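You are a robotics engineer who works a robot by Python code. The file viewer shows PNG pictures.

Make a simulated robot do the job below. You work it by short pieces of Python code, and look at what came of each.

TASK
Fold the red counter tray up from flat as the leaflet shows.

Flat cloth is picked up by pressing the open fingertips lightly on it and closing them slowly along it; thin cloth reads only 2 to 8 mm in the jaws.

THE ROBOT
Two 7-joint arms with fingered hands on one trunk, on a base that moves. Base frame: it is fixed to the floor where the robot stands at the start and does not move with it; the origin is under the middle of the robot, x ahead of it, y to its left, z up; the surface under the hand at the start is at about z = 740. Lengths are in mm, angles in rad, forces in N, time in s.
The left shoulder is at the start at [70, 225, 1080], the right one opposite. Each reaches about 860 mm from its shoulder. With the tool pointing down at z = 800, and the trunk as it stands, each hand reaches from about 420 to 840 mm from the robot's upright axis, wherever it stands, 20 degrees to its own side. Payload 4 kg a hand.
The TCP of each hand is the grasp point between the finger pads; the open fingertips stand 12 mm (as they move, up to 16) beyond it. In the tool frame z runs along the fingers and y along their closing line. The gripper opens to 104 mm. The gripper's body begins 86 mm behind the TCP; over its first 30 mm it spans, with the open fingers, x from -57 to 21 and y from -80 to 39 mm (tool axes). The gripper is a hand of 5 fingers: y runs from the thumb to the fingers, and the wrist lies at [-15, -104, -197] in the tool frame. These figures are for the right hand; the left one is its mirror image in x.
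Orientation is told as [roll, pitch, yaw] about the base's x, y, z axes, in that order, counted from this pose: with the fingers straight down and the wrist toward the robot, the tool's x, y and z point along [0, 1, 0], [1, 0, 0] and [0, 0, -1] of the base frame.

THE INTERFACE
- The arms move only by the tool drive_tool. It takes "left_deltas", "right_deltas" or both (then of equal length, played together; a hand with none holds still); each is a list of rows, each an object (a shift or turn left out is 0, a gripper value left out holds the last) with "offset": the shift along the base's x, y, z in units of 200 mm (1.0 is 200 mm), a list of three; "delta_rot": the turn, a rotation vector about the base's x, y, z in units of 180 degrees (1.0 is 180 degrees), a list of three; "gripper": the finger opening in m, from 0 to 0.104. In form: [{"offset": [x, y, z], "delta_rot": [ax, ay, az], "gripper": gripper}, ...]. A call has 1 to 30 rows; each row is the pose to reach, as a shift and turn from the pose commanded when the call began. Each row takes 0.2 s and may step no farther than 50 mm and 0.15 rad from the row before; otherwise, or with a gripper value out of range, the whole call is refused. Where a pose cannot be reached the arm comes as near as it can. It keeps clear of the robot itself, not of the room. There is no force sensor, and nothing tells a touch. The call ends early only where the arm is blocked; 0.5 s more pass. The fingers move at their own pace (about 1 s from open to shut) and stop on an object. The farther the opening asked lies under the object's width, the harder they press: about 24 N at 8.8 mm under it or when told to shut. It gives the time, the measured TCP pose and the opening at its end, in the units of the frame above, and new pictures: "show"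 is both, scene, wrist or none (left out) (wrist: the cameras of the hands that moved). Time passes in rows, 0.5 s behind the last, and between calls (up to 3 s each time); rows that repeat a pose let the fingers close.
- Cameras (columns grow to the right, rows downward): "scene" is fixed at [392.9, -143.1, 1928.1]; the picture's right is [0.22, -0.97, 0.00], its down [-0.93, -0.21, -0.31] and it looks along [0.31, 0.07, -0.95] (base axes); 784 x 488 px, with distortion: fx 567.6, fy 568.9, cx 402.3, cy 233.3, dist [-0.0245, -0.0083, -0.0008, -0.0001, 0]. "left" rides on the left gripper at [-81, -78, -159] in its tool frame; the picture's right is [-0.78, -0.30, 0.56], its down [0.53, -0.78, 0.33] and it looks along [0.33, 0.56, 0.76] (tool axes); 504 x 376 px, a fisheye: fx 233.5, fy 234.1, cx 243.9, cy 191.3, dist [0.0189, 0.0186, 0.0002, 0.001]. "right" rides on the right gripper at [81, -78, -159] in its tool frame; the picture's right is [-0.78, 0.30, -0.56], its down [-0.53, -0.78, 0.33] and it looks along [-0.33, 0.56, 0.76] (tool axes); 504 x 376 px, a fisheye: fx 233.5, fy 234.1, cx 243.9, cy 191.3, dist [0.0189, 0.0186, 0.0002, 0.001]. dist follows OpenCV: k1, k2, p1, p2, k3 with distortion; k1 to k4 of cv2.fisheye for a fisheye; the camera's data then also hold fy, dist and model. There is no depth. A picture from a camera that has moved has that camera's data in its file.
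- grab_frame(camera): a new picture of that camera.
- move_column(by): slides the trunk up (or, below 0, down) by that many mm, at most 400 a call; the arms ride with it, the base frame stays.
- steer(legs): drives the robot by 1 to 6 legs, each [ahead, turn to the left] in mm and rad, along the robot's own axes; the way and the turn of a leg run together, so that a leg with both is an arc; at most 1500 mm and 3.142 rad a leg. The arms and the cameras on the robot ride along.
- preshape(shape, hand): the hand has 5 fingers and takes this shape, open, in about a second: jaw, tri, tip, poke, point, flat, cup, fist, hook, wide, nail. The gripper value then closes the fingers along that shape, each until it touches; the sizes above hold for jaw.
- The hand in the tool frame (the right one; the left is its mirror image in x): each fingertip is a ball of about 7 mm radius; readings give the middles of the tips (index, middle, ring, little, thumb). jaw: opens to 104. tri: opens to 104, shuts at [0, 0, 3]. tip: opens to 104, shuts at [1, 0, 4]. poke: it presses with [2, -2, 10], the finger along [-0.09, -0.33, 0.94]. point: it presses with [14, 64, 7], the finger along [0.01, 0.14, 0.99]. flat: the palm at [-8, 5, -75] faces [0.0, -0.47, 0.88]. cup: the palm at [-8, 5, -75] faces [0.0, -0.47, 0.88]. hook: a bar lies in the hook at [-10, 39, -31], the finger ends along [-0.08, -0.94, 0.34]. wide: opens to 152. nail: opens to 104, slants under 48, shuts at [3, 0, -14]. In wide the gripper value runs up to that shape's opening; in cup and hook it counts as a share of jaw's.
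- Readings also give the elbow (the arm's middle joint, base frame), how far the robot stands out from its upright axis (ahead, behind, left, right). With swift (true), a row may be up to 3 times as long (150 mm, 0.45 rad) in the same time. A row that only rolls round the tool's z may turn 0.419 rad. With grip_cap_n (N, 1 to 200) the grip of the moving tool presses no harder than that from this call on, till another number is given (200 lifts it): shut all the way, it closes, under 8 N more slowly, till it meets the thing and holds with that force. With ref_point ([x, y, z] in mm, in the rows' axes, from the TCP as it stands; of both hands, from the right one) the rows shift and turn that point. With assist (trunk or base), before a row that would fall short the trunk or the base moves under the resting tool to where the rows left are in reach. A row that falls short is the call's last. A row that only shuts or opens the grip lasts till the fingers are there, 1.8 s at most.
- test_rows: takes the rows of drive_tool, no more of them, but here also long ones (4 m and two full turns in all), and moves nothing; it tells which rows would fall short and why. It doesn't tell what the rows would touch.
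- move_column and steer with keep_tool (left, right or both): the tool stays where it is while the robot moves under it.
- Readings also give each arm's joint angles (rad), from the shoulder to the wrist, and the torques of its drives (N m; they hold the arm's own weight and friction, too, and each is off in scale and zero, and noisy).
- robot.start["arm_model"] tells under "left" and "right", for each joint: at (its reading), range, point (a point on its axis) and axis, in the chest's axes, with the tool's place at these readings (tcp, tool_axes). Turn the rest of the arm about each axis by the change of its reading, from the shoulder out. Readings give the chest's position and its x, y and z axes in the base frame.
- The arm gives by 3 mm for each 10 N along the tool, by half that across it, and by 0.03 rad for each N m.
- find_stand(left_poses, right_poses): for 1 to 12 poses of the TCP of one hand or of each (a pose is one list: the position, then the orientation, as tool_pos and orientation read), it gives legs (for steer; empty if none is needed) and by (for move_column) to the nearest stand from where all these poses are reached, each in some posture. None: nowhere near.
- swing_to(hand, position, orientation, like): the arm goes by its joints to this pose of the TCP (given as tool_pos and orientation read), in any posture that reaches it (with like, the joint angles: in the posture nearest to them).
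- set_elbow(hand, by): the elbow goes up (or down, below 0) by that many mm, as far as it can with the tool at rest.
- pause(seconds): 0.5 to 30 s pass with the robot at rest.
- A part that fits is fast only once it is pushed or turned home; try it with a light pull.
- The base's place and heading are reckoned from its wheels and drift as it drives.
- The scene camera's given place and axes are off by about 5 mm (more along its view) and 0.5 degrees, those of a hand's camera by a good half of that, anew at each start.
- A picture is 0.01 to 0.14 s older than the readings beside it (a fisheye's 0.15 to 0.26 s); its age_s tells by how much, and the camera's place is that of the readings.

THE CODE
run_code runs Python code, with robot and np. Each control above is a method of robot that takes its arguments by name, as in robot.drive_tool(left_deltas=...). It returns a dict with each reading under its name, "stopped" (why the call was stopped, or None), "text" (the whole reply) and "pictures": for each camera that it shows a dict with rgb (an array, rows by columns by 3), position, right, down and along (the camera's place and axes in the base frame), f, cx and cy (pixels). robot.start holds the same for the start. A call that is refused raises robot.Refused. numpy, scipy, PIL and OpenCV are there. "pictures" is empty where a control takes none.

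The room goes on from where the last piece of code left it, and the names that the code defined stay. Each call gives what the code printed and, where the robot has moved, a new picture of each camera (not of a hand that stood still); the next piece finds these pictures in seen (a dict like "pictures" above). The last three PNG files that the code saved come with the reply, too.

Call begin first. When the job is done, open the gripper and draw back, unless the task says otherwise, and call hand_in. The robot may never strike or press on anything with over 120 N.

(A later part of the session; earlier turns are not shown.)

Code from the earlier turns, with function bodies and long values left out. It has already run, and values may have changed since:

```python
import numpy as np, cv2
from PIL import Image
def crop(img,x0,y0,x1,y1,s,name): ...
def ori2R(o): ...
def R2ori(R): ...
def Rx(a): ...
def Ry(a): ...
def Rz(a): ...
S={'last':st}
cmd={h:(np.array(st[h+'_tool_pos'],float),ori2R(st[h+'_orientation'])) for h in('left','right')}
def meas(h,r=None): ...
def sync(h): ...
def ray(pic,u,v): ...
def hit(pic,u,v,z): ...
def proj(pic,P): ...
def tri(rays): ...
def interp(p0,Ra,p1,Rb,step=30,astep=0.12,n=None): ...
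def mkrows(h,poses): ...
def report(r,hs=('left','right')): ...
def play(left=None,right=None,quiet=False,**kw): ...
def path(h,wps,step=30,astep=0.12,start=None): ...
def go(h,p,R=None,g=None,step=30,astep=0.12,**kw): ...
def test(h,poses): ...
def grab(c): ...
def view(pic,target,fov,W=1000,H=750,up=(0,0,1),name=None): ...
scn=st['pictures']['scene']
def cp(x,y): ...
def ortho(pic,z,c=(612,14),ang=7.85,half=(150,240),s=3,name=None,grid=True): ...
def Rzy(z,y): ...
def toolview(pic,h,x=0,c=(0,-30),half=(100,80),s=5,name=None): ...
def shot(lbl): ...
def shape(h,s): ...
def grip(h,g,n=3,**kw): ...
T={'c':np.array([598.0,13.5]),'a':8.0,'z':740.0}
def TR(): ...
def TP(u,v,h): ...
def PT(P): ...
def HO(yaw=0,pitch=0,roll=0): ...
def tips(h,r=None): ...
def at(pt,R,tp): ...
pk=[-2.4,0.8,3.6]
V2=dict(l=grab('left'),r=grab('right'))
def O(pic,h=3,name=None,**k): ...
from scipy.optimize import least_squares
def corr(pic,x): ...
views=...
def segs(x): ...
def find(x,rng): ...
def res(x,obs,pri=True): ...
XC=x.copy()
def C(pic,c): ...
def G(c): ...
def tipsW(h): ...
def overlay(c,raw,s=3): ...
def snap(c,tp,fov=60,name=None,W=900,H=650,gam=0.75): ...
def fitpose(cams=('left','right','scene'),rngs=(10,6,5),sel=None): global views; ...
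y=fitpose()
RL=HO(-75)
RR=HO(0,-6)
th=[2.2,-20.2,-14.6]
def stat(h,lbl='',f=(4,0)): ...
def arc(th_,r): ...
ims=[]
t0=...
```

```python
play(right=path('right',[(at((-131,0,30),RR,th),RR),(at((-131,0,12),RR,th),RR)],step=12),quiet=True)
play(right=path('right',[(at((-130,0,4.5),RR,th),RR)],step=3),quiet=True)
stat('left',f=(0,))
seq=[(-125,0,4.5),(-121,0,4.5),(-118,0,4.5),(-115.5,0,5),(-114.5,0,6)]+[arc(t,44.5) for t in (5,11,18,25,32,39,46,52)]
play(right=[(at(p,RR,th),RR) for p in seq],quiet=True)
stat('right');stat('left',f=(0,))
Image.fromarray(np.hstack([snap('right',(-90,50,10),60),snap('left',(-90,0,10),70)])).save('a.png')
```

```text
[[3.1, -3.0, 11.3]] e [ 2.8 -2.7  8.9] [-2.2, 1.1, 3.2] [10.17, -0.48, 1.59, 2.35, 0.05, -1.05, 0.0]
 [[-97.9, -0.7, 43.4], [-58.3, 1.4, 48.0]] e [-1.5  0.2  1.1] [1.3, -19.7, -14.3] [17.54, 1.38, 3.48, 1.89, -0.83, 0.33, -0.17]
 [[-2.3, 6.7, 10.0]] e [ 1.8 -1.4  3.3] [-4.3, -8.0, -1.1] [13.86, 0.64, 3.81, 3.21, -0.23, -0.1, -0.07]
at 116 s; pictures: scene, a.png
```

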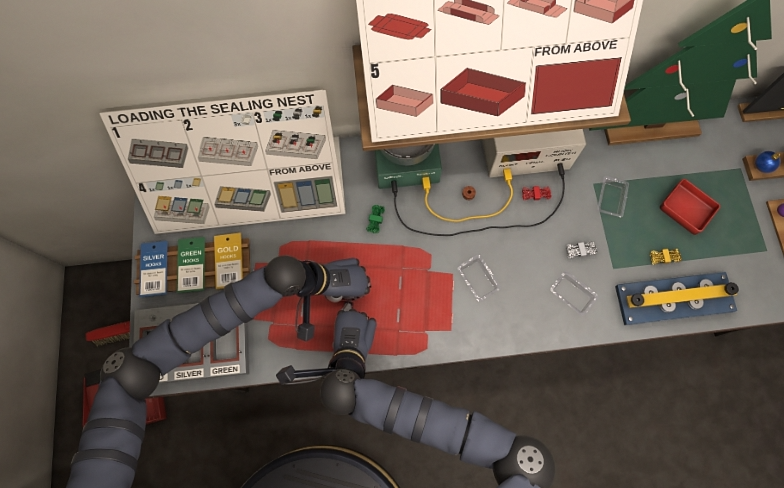

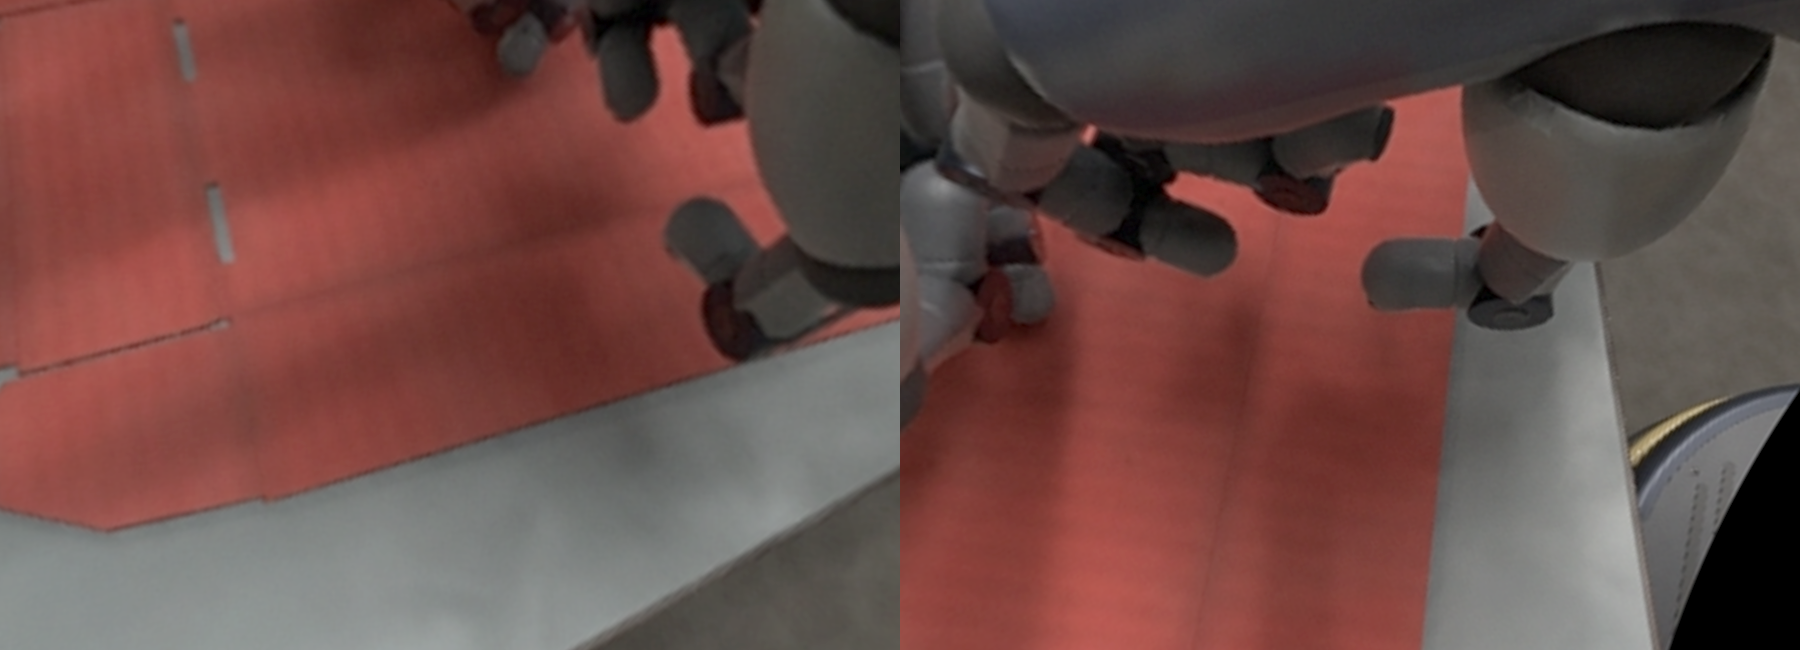

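```python
play(right=path('right',[(at((-125,-40,70),RR,th),RR)],step=15),quiet=True)
play(left=path('left',[(at((0,0,30),RL,pk),RL),(at((0,60,50),RL,pk),RL)],step=15),quiet=True)
Told=dict(T)
y=fitpose(sel=lambda p:p[0]>-70);T['c']=y[:2].copy();T['a']=y[2]
O(G('left'),h=2.4,name='a.png');O(G('right'),h=2.4,name='b.png')
im=ortho(C(V2['l'],'left'),742.4,c=XC[18:20],ang=XC[20],half=(130,230),s=4,name='c.png')
stat('left',f=(0,))
```

```text
pose [603.   13.7  10. ] [21, 25, 37] 0.63
 [[-2.0, 60.8, 50.3]] e [-0.6  0.8 -0.2] [-2.1, 0.9, 3.1] [16.37, 1.11, 6.29, 4.02, 0.12, 0.72, 0.04]
at 119 s; pictures: scene, right, left, a.png, b.png, c.png
```

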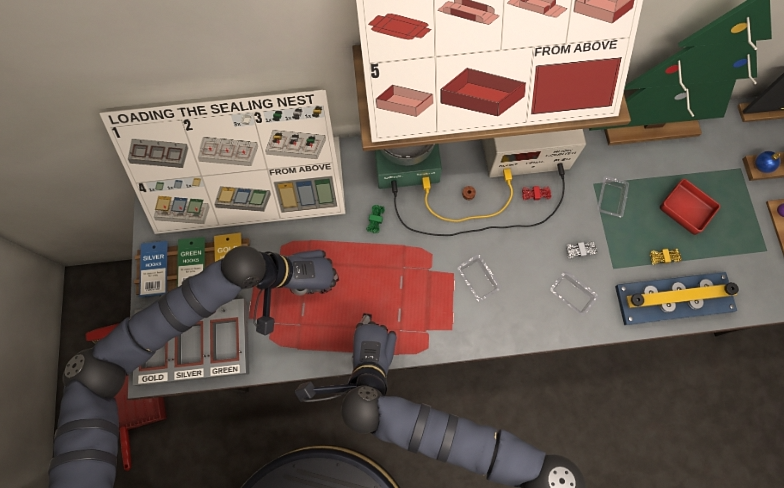

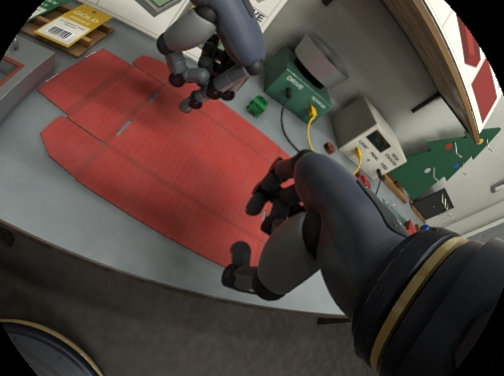

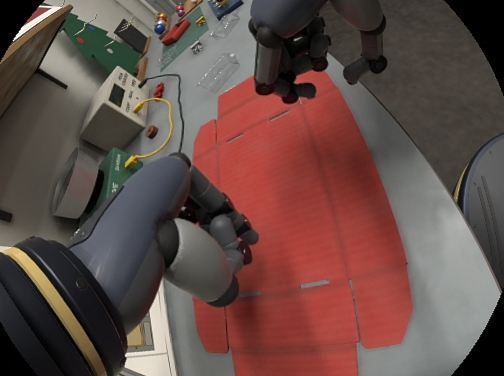

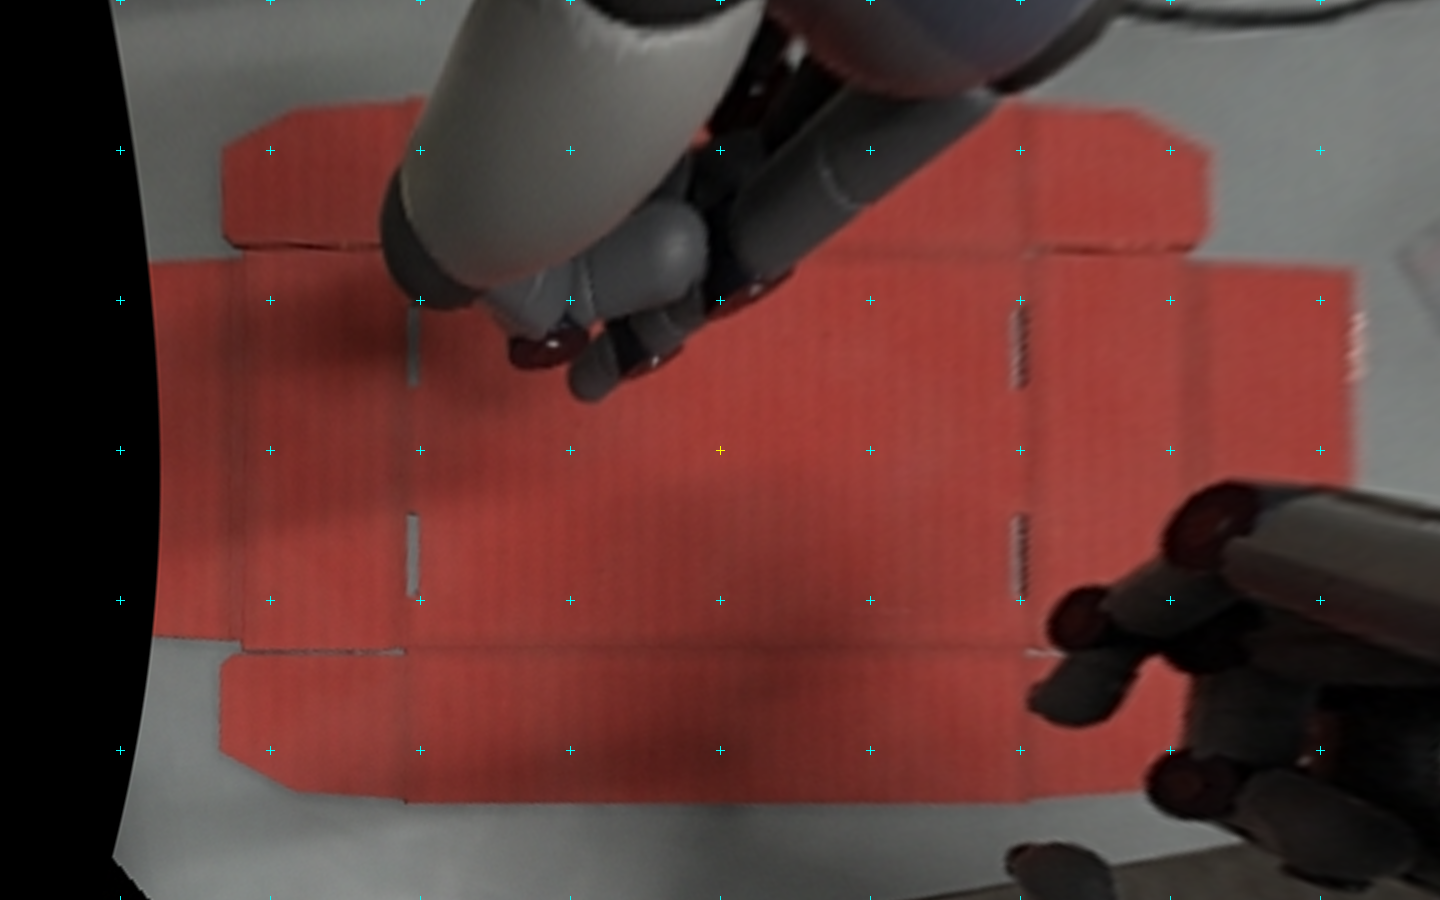

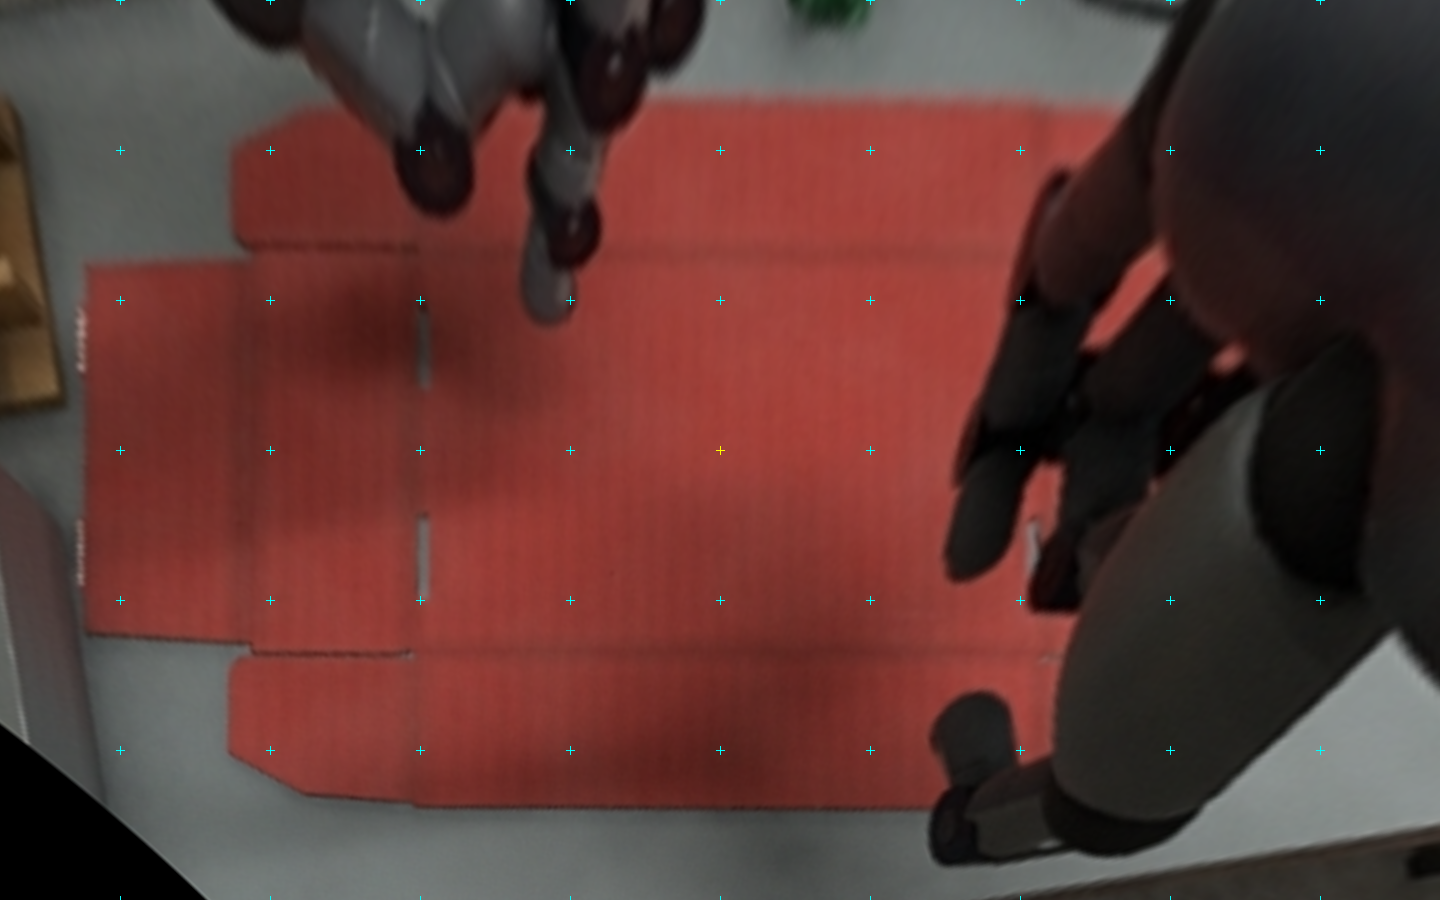

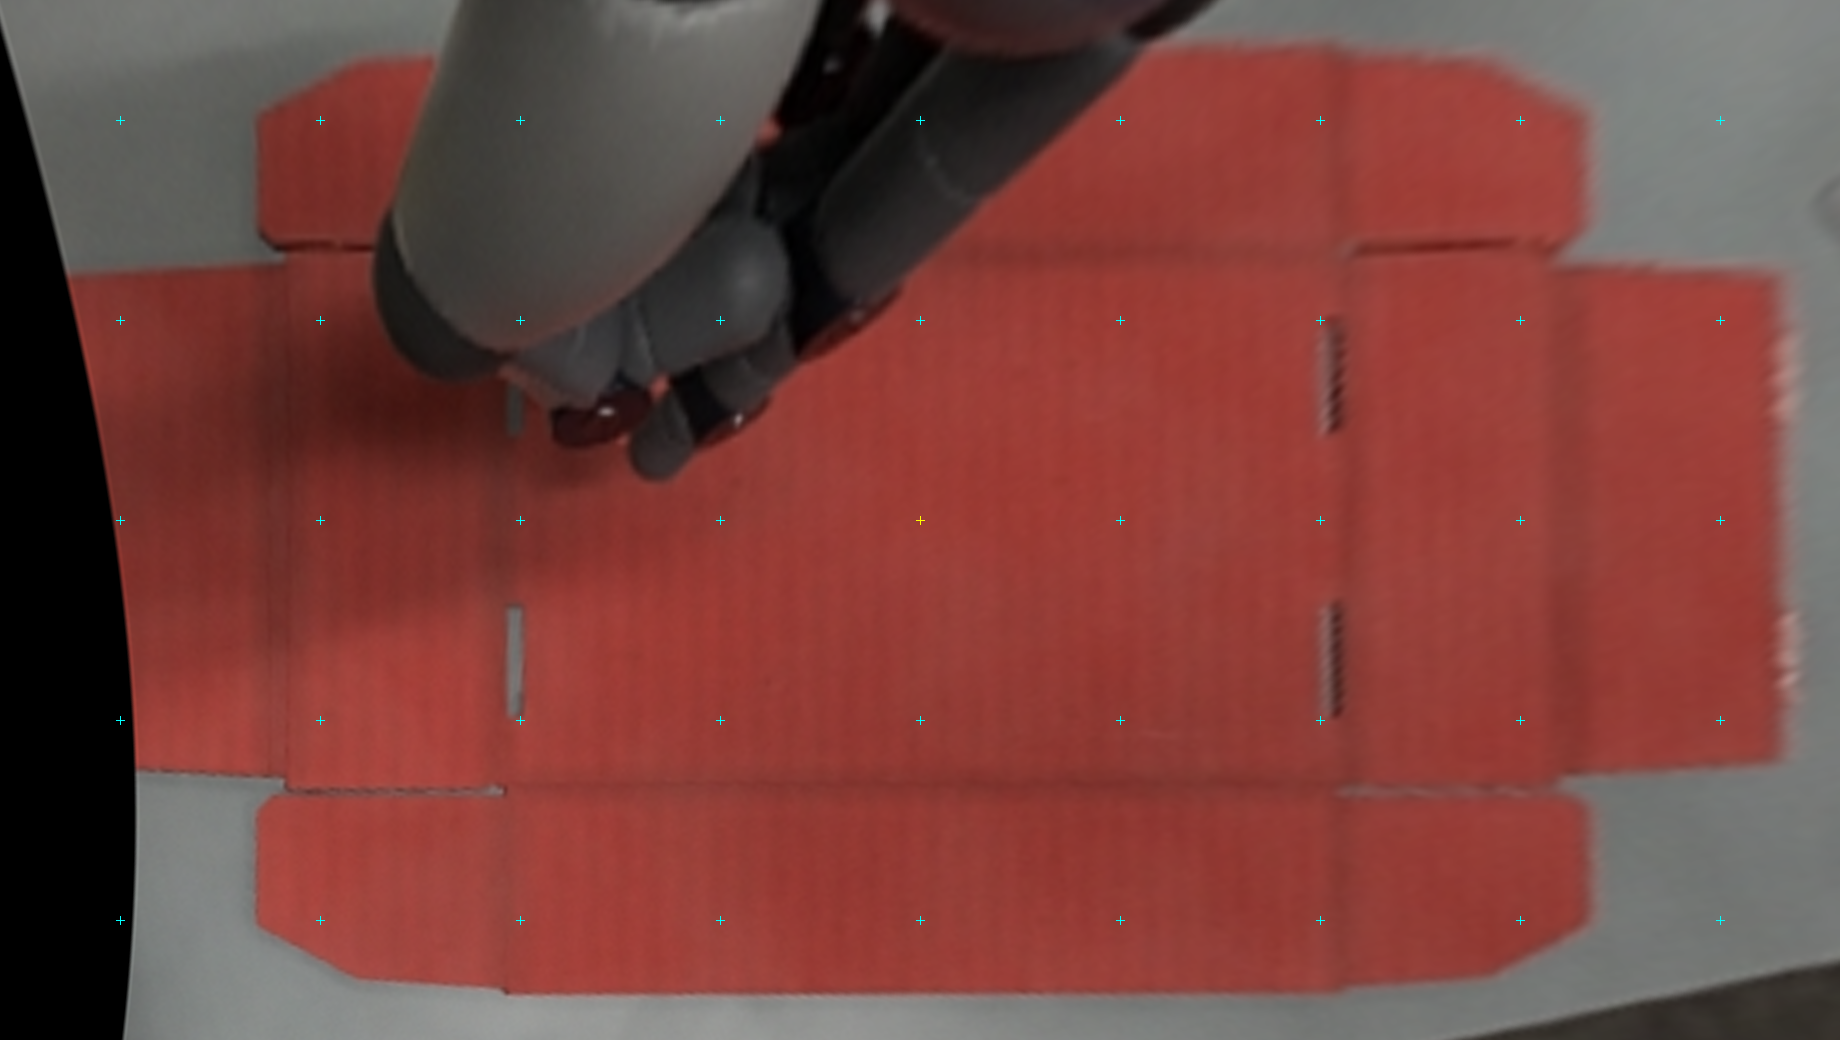

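```python
ortho(C(scn,'scene'),741,c=T['c'],ang=T['a'],half=(260,480),s=2,name='a.png');
```

```text
at 119 s; pictures: a.png
```

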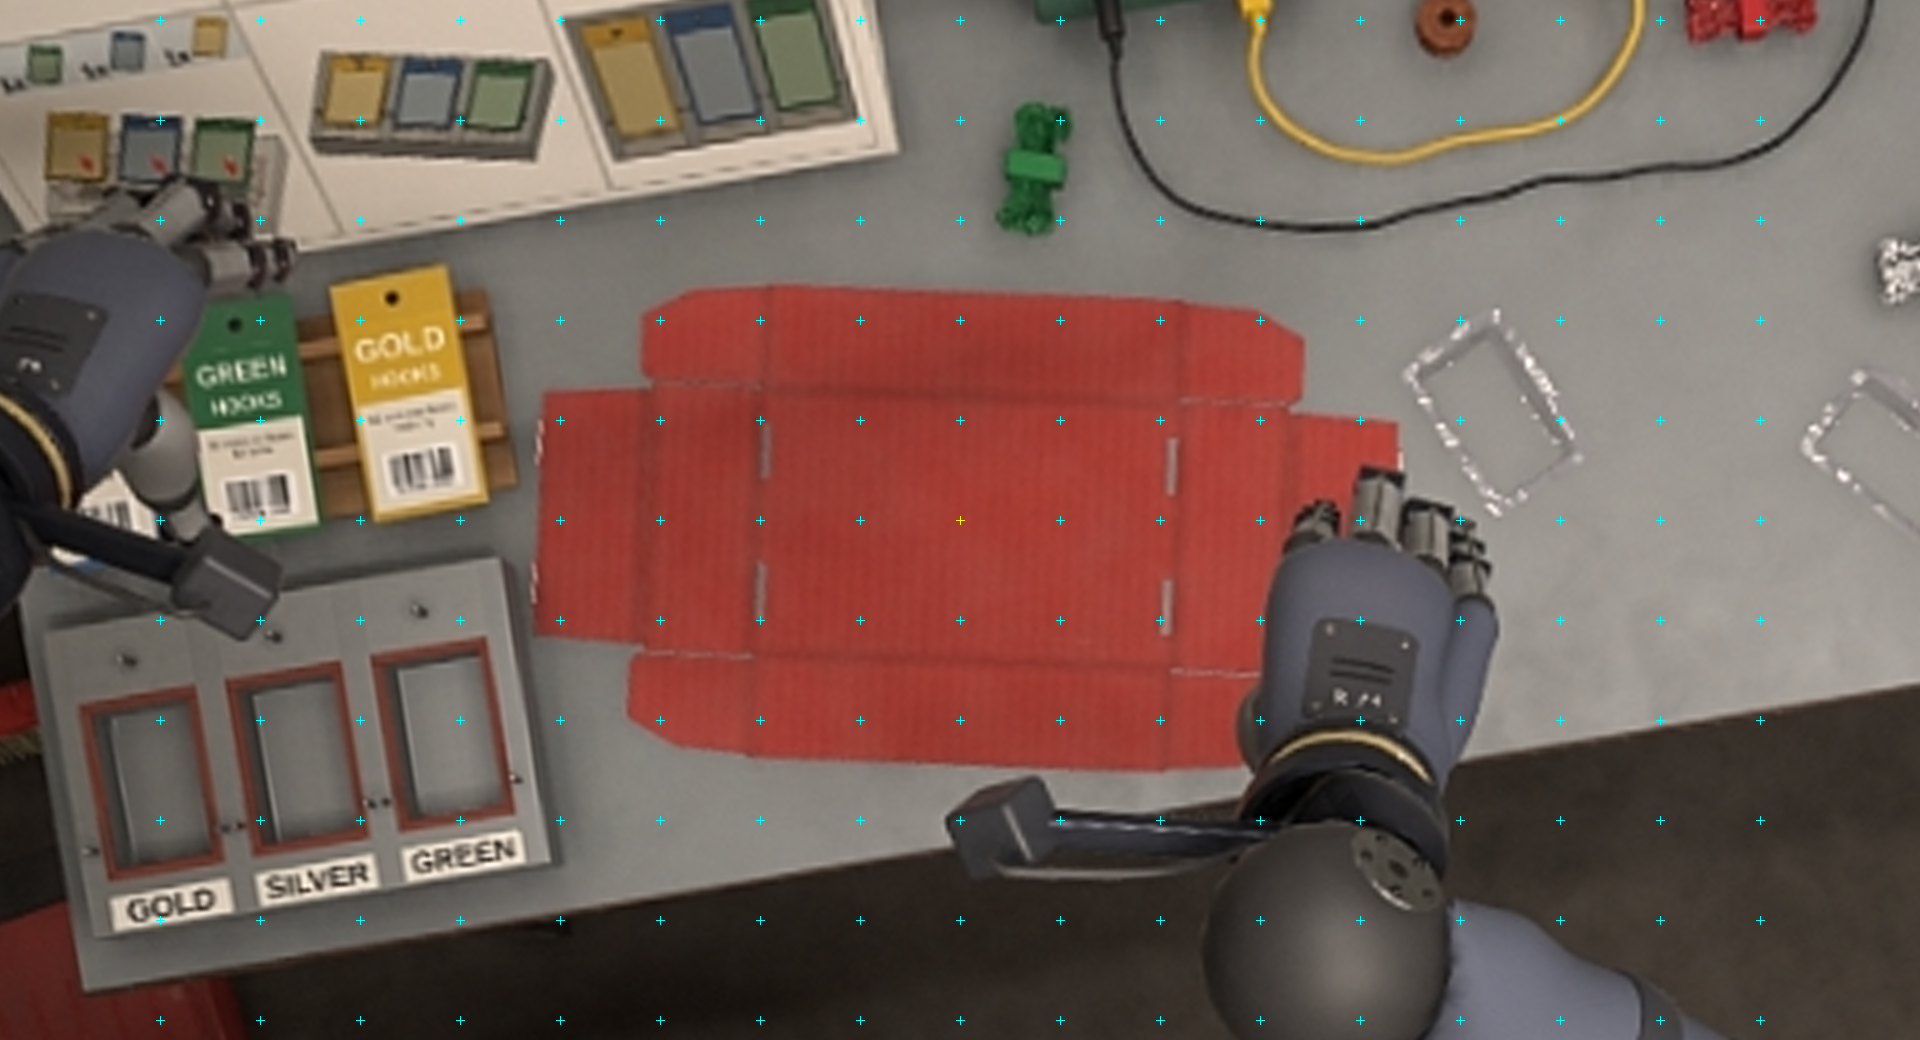

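```python
play(right=path('right',[(at((-20,-80,90),HO(30),th),HO(30))],step=25),quiet=True)
shape('right','poke');S['last']=robot.pause(seconds=0.5)
pkr=np.array(S['last']['right_fingertips'][0]);print(pkr)
RL=HO(-60);RR=HO(40)
def both(l,r,step=15,**k):
    a=path('left',l,step);b=path('right',r,step);return play(left=a,right=b,**k)
both([(at((20,80,18),RL,pk),RL)],[(at((20,-80,18),RR,pkr),RR)])
stat('left',f=(0,));stat('right',f=(0,))
both([(at((20,80,6),RL,pk),RL)],[(at((20,-80,5),RR,pkr),RR)],step=3,quiet=True)
stat('left',f=(0,));stat('right',f=(0,))
both([(at((0,69,6),RL,pk),RL)],[(at((0,-91,5),RR,pkr),RR)],step=4,quiet=True)
stat('left',f=(0,));stat('right',f=(0,))
```

```text
[2.1 0.8 2.7]
left pos [610.  100.1 761.6] err [-0.1  2.   0. ] aerr [ 0.   0.2 -0.2] open 0.1 q [1.005, 0.572, -1.066, 1.473, 1.171, -1.042, -0.14] elb [316.5, 387.7, 932.6]
right pos [637.2 -62.5 762.8] err [-0.5  1.1  2.1] aerr [-0.1 -0.2 -0.2] open 0.0 q [1.34, 0.501, -1.573, 1.323, 1.428, -0.768, -0.045] elb [361.1, -369.8, 1010.9]
 [[20.5, 82.1, 18.5]] e [0.2 2.  0. ] [-2.1, 0.9, 3.1] [16.53, 0.62, 6.31, 4.3, 0.02, 0.69, 0.03]
 [[17.9, -80.6, 19.9]] e [-0.3  1.2  2.1] [1.9, -1.8, 2.9] [21.12, 1.66, 3.69, 1.05, -0.03, 0.98, -0.18]
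 [[21.5, 80.8, 11.0]] e [1.8 0.3 3.3] [-2.4, 0.3, 1.9] [12.61, 1.02, 4.46, 3.12, -0.09, 0.09, -0.04]
 [[17.2, -80.8, 8.0]] e [-1.  -0.6  3.9] [3.1, -0.7, 3.6] [16.98, 1.85, 2.07, 1.03, -0.05, 0.4, -0.26]
 [[0.5, 69.8, 9.8]] e [0.2 0.4 3.3] [-2.0, 0.6, 3.1] [13.24, 0.21, 4.38, 3.37, 0.29, 0.03, 0.06]
 [[2.0, -89.9, 9.7]] e [1.7 0.6 5.6] [2.2, 1.3, 3.6] [16.24, 2.01, 1.68, 0.78, 0.15, -0.11, -0.29]
at 128 s; pictures: scene, right, left
```

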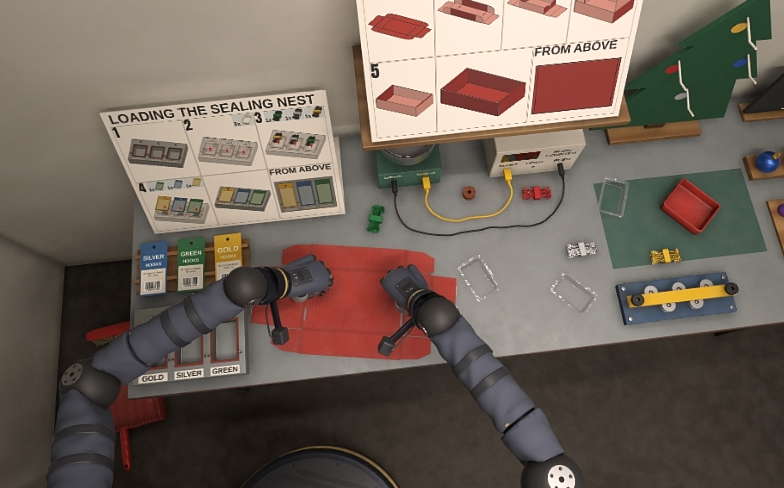

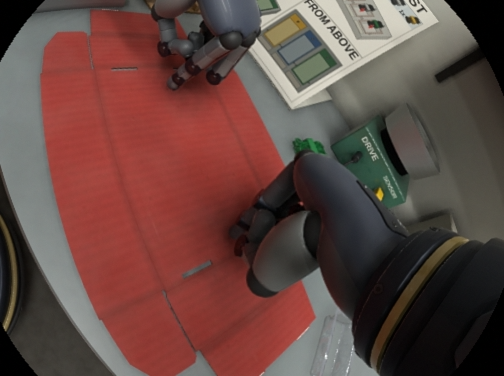

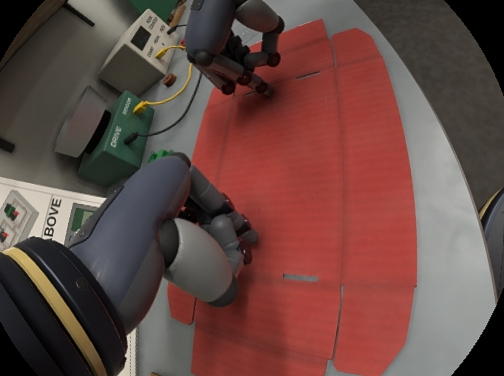

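```python
T0=dict(T)
T['c']=TP(-10,-6,0)[:2]
y=fitpose(rngs=(14,8,5));T.update(T0);print(PT([y[0],y[1],740]).round(1))
```

```text
pose [595.8   6.5   9.7] [43, 37, 55] 1.13
[-8.3 -5.8  0. ]
at 128 s; pictures: none, as the robot has not moved
```

```python
both([(at((0,69,25),RL,pk),RL)],[(at((0,-91,25),RR,pkr),RR)],step=8,quiet=True)
RL=HO(-60,-25);RR=HO(40,-25);pk=[-2.1,0.9,3.1];pkr=[2.1,0.5,3.1]
both([(at((20,75,18),RL,pk),RL)],[(at((20,-85,18),RR,pkr),RR)],quiet=True)
both([(at((20,75,6),RL,pk),RL)],[(at((20,-85,6),RR,pkr),RR)],step=3,quiet=True)
stat('left',f=(0,));stat('right',f=(0,))
both([(at((-5,63,6),RL,pk),RL)],[(at((-5,-97,6),RR,pkr),RR)],step=4,quiet=True)
stat('left',f=(0,));stat('right',f=(0,))
T['c']=TP(-28,-15,0)[:2]
y=fitpose(rngs=(14,8,5));T.update(T0);print(PT([y[0],y[1],740]).round(1))
```

```text
[[20.1, 75.2, 7.3]] e [0.6 0.4 1.7] [-2.6, 0.7, 3.4] [11.81, 2.96, 4.78, 4.12, -0.15, 0.45, -0.01]
 [[20.2, -84.7, 8.3]] e [-0.2  0.1  2.5] [2.0, 0.8, 3.5] [18.0, 2.74, 3.17, 1.72, -0.07, 1.11, -0.11]
 [[-5.1, 62.5, 7.5]] e [-0.  -0.8  1.9] [-2.0, 0.5, 3.3] [11.61, 2.56, 5.14, 5.23, -0.04, 0.27, 0.06]
 [[-4.8, -96.1, 7.8]] e [-0.   0.3  1.4] [2.4, 1.1, 3.0] [16.75, 3.14, 2.99, 1.66, 0.05, 0.88, -0.29]
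pose [583.2  -3.1  10. ] [28, 40, 60] 0.71
[-22.4 -13.    0. ]
at 133 s; pictures: scene, right, left
```

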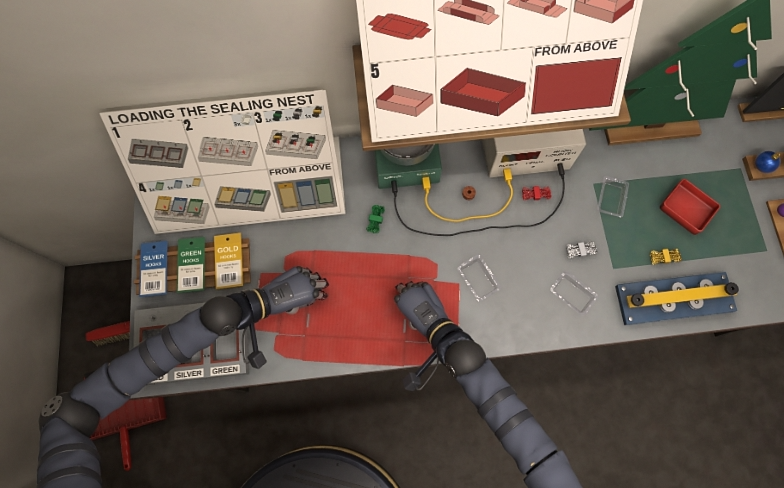

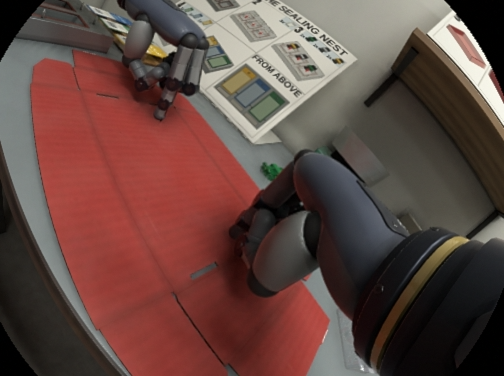

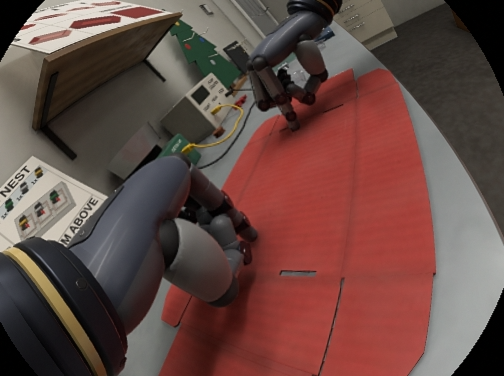

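```python
both([(at((-60,35,6.5),RL,pk),RL)],[(at((-60,-125,6.5),RR,pkr),RR)],step=5,quiet=True)
stat('left',f=(0,));stat('right',f=(0,))
T['c']=TP(-52,-28,0)[:2]
y=fitpose(rngs=(14,8,5));T.update(T0);print(PT([y[0],y[1],740]).round(1))
```

```text
[[-64.4, 40.9, 7.0]] e [-1.5  1.6  0.6] [-2.5, -3.8, 0.9] [9.42, 1.82, 3.39, 4.38, 0.03, 0.27, 0.04]
 [[-61.1, -125.1, 7.1]] e [0.4 0.8 0.9] [2.3, -1.2, 2.7] [14.6, 4.53, 3.74, 2.92, 0.01, 1.16, -0.16]
pose [559.1 -21.    9.2] [19, 12, 47] 0.79
[-49.3 -26.5   0. ]
at 137 s; pictures: scene, right, left
```

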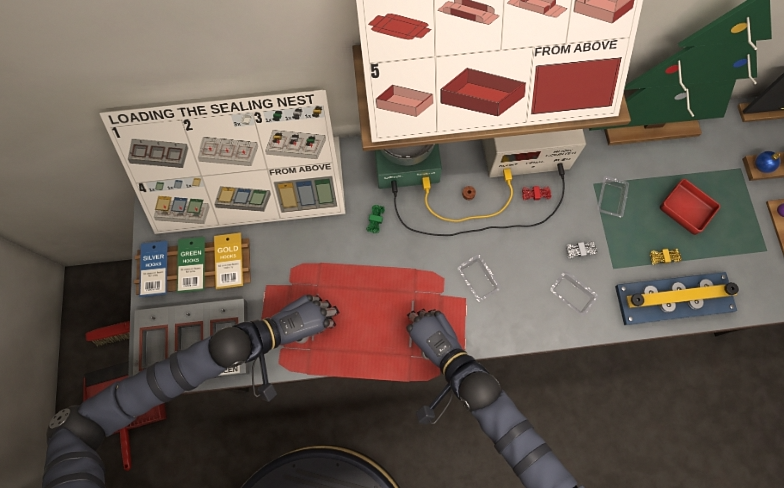

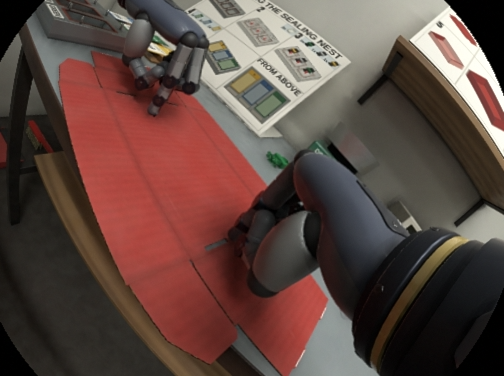

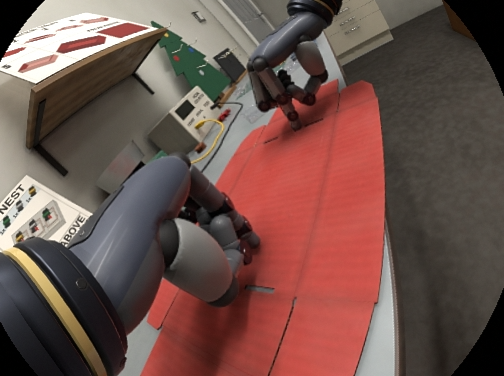

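```python
both([(at((-60,35,35),RL,pk),RL)],[(at((-60,-125,60),RR,pkr),RR)],step=10,quiet=True)
T['c']=y[:2].copy();T['a']=y[2]
y=fitpose();T['c']=y[:2].copy();T['a']=y[2]
shape('right','nail');grip('right',45);th=[1.3,-30.2,-15.0]
RL=HO(-80,-15);RR=HO(0,-30)
ps=path('right',[(at((-140,-75,50),RR,th),RR),(at((-140,-75,-11),RR,th),RR),(at((-110,-75,-11),RR,th),RR)])
test('right',ps)
go('left',at((10,70,20),RL,pk),RL,step=20)
go('left',at((10,70,6),RL,pk),RL,step=3);stat('left',f=(0,))
```

```text
pose [558.1 -21.4   9.2] [24, 3, 47] 0.44
every row is in reach
right fingertips at the last pose, as now bent (base frame): [[514.0, -105.0, 759.0], [470.0, -122.0, 771.0], [465.0, -139.0, 777.0], [464.0, -152.0, 782.0], [462.0, -113.0, 730.0]]
left pos [558.7  53.7 762.2] err [ 0.5  2.1 -0.6] aerr [ 0.1 -0.1 -0.2] open 0.1 q [0.88, 0.632, -1.03, 1.585, 1.508, -0.859, -0.627] elb [289.1, 407.3, 911.3]
left pos [558.6  51.9 752.8] err [0.4 0.3 4. ] aerr [-0.2 -0.3 -0. ] open 0.1 q [0.86, 0.623, -1.03, 1.566, 1.508, -0.84, -0.651] elb [286.3, 407.3, 905.6]
 [[10.7, 70.1, 10.1]] e [0.5 0.3 4. ] [-1.9, 1.1, 3.1] [12.33, 2.2, 5.25, 3.08, 0.09, 0.3, -0.02]
at 144 s; pictures: scene, right, left
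```

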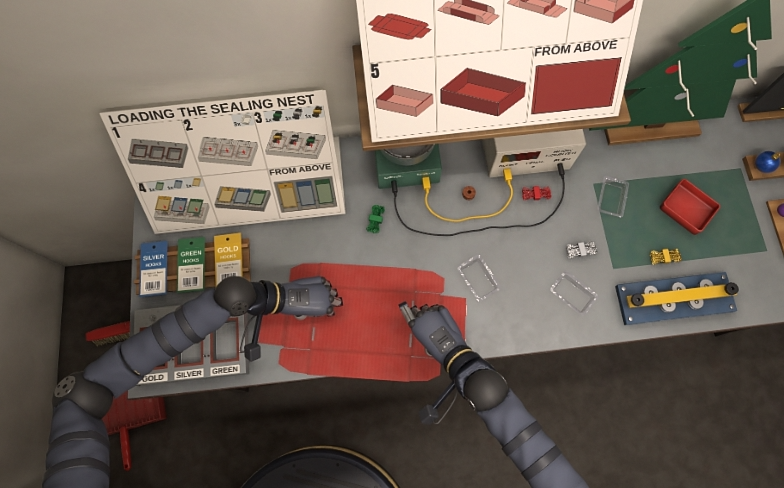

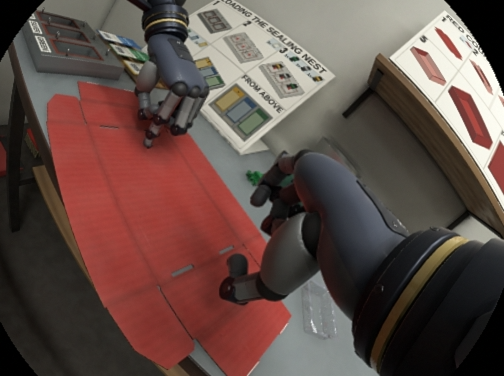

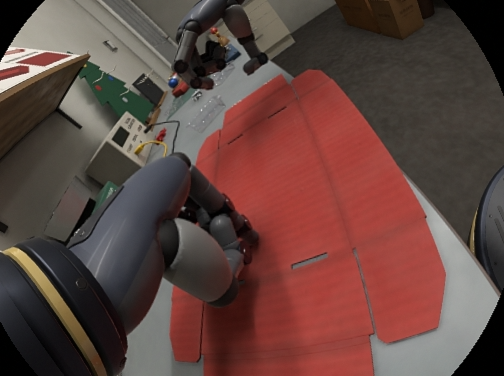

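```python
play(right=path('right',[(at((-138,-75,50),RR,th),RR),(at((-138,-75,-11),RR,th),RR)],step=20));stat('right')
play(right=path('right',[(at((-111,-75,-11),RR,th),RR)],step=6),quiet=True);stat('right')
im0=np.hstack([snap('right',(-100,-30,0),70),snap('left',(-90,-30,10),70)])
def arcN(t,r,v,off=8): a=np.radians(t);return (-66-r*np.cos(a)-off*np.sin(a),v,1+r*np.sin(a)-off*np.cos(a))
play(right=[(at(arcN(t,44,-75),RR,th),RR) for t in (0,8,16,24,32,40)],quiet=True);stat('right');stat('left',f=(0,))
im1=np.hstack([snap('right',(-100,-30,0),70),snap('left',(-90,-30,10),70)])
Image.fromarray(np.vstack([im0,im1])).save('a.png')
```

```text
right pos [ 467.2 -113.8  733. ] err [-0.2 -0.3  1.9] aerr [ 0.   0.2 -0. ] open 44.4 q [0.22, 0.73, -0.97, 2.224, -0.449, -1.07, 1.187] elb [139.7, -435.5, 831.2]
 [[-138.0, -75.2, -8.4], [-85.6, -75.4, 20.0]] e [-0.2 -0.3  1.9] [1.4, -29.7, -15.4] [8.42, 4.89, 1.02, 7.26, -0.82, 0.63, -0.25]
 [[-111.7, -75.3, -9.1], [-59.3, -75.6, 19.3]] e [-0.9 -0.4  1.2] [1.4, -29.7, -15.4] [8.98, 4.76, 1.31, 6.83, -0.93, 0.74, -0.09]
 [[-107.5, -72.5, 23.9], [-55.1, -72.7, 52.5]] e [-2.8  2.4  0.1] [1.4, -29.7, -15.4] [11.43, 3.86, 2.24, 7.69, -1.26, 1.37, -0.08]
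 [[6.8, 79.5, 12.1]] e [ 0.6 -1.   5.3] [-4.0, -9.5, -0.6] [10.47, 3.62, 2.64, 1.98, -0.77, -0.62, -0.15]
at 150 s; pictures: scene, right, a.png
```

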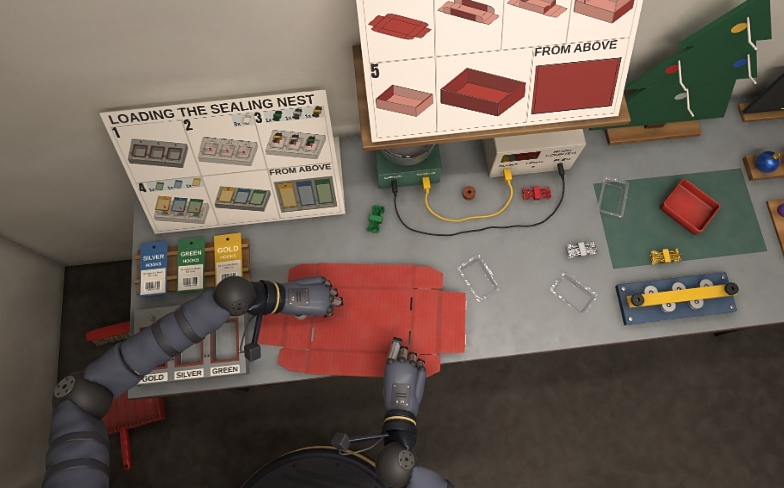

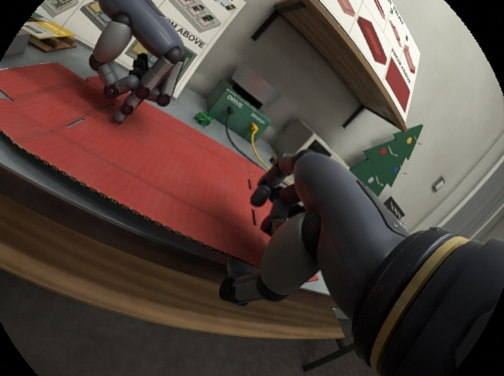

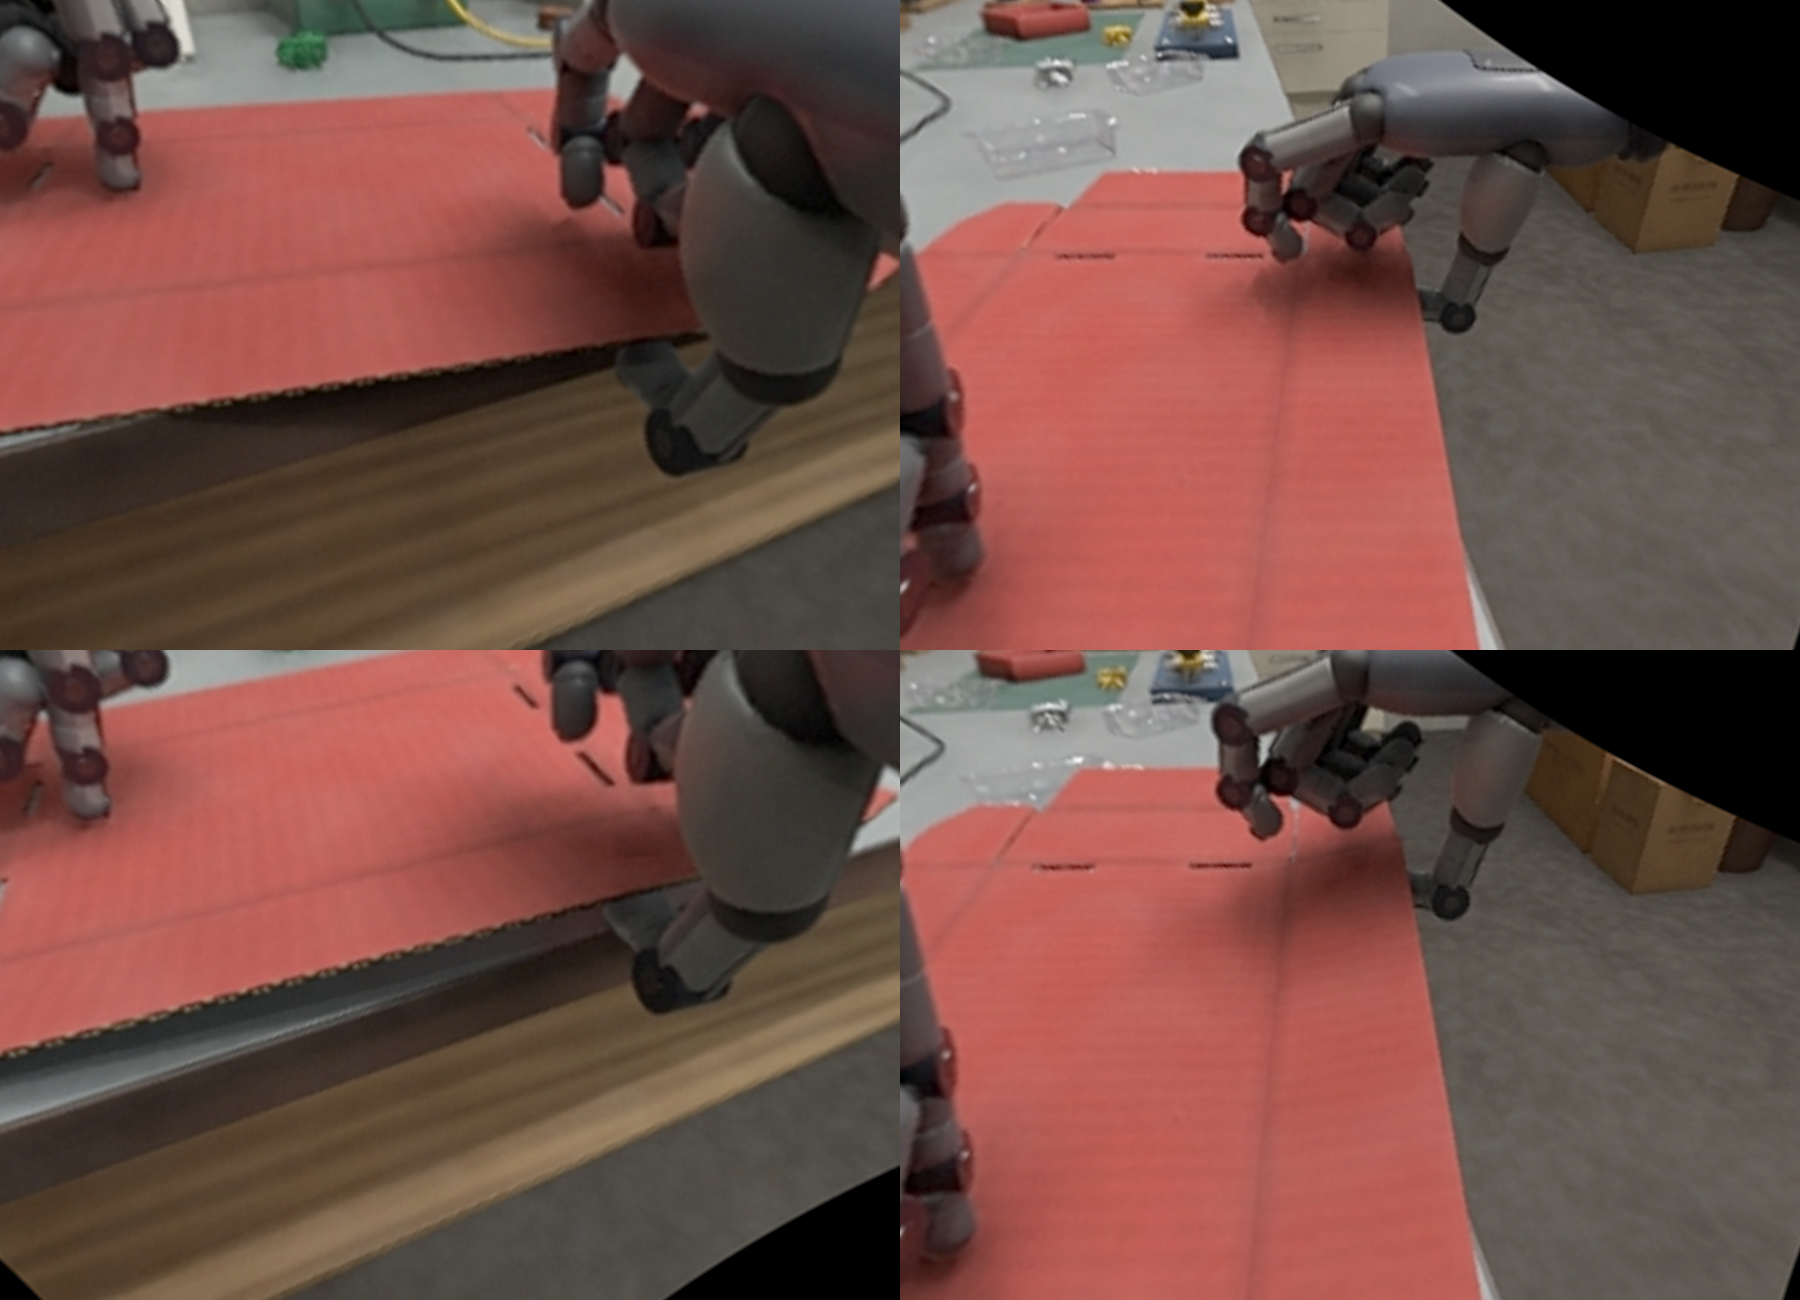

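```python
play(right=[(at(arcN(t,44,-75),RR,th),RR) for t in (30,20,10,0,-5)],quiet=True)
go('left',at((10,70,60),RL,pk),RL,step=15,quiet=True)
shape('left','jaw');grip('left',2,8);S['last']=robot.pause(seconds=0.5);print(S['last']['left_fingertips'])
y=fitpose(sel=lambda p:p[0]>-70);T['c']=y[:2].copy();T['a']=y[2]
print(tips('right').round(1))
```

```text
[[-5.4, 4.3, 3.4], [10.4, 2.1, 2.9], [27.1, 3.4, 0.2], [43.3, 41.4, -12.4], [0.8, -0.9, 1.0]]
pose [563.4 -25.3  10.2] [16, 10, 46] 0.51
[[ -61.9  -68.9   19.1]
 [-107.7  -77.9   31. ]
 [-115.2  -93.8   36.9]
 [-119.8 -105.2   41.7]
 [-114.2  -67.8   -9.5]]
at 160 s; pictures: scene, right, left
```

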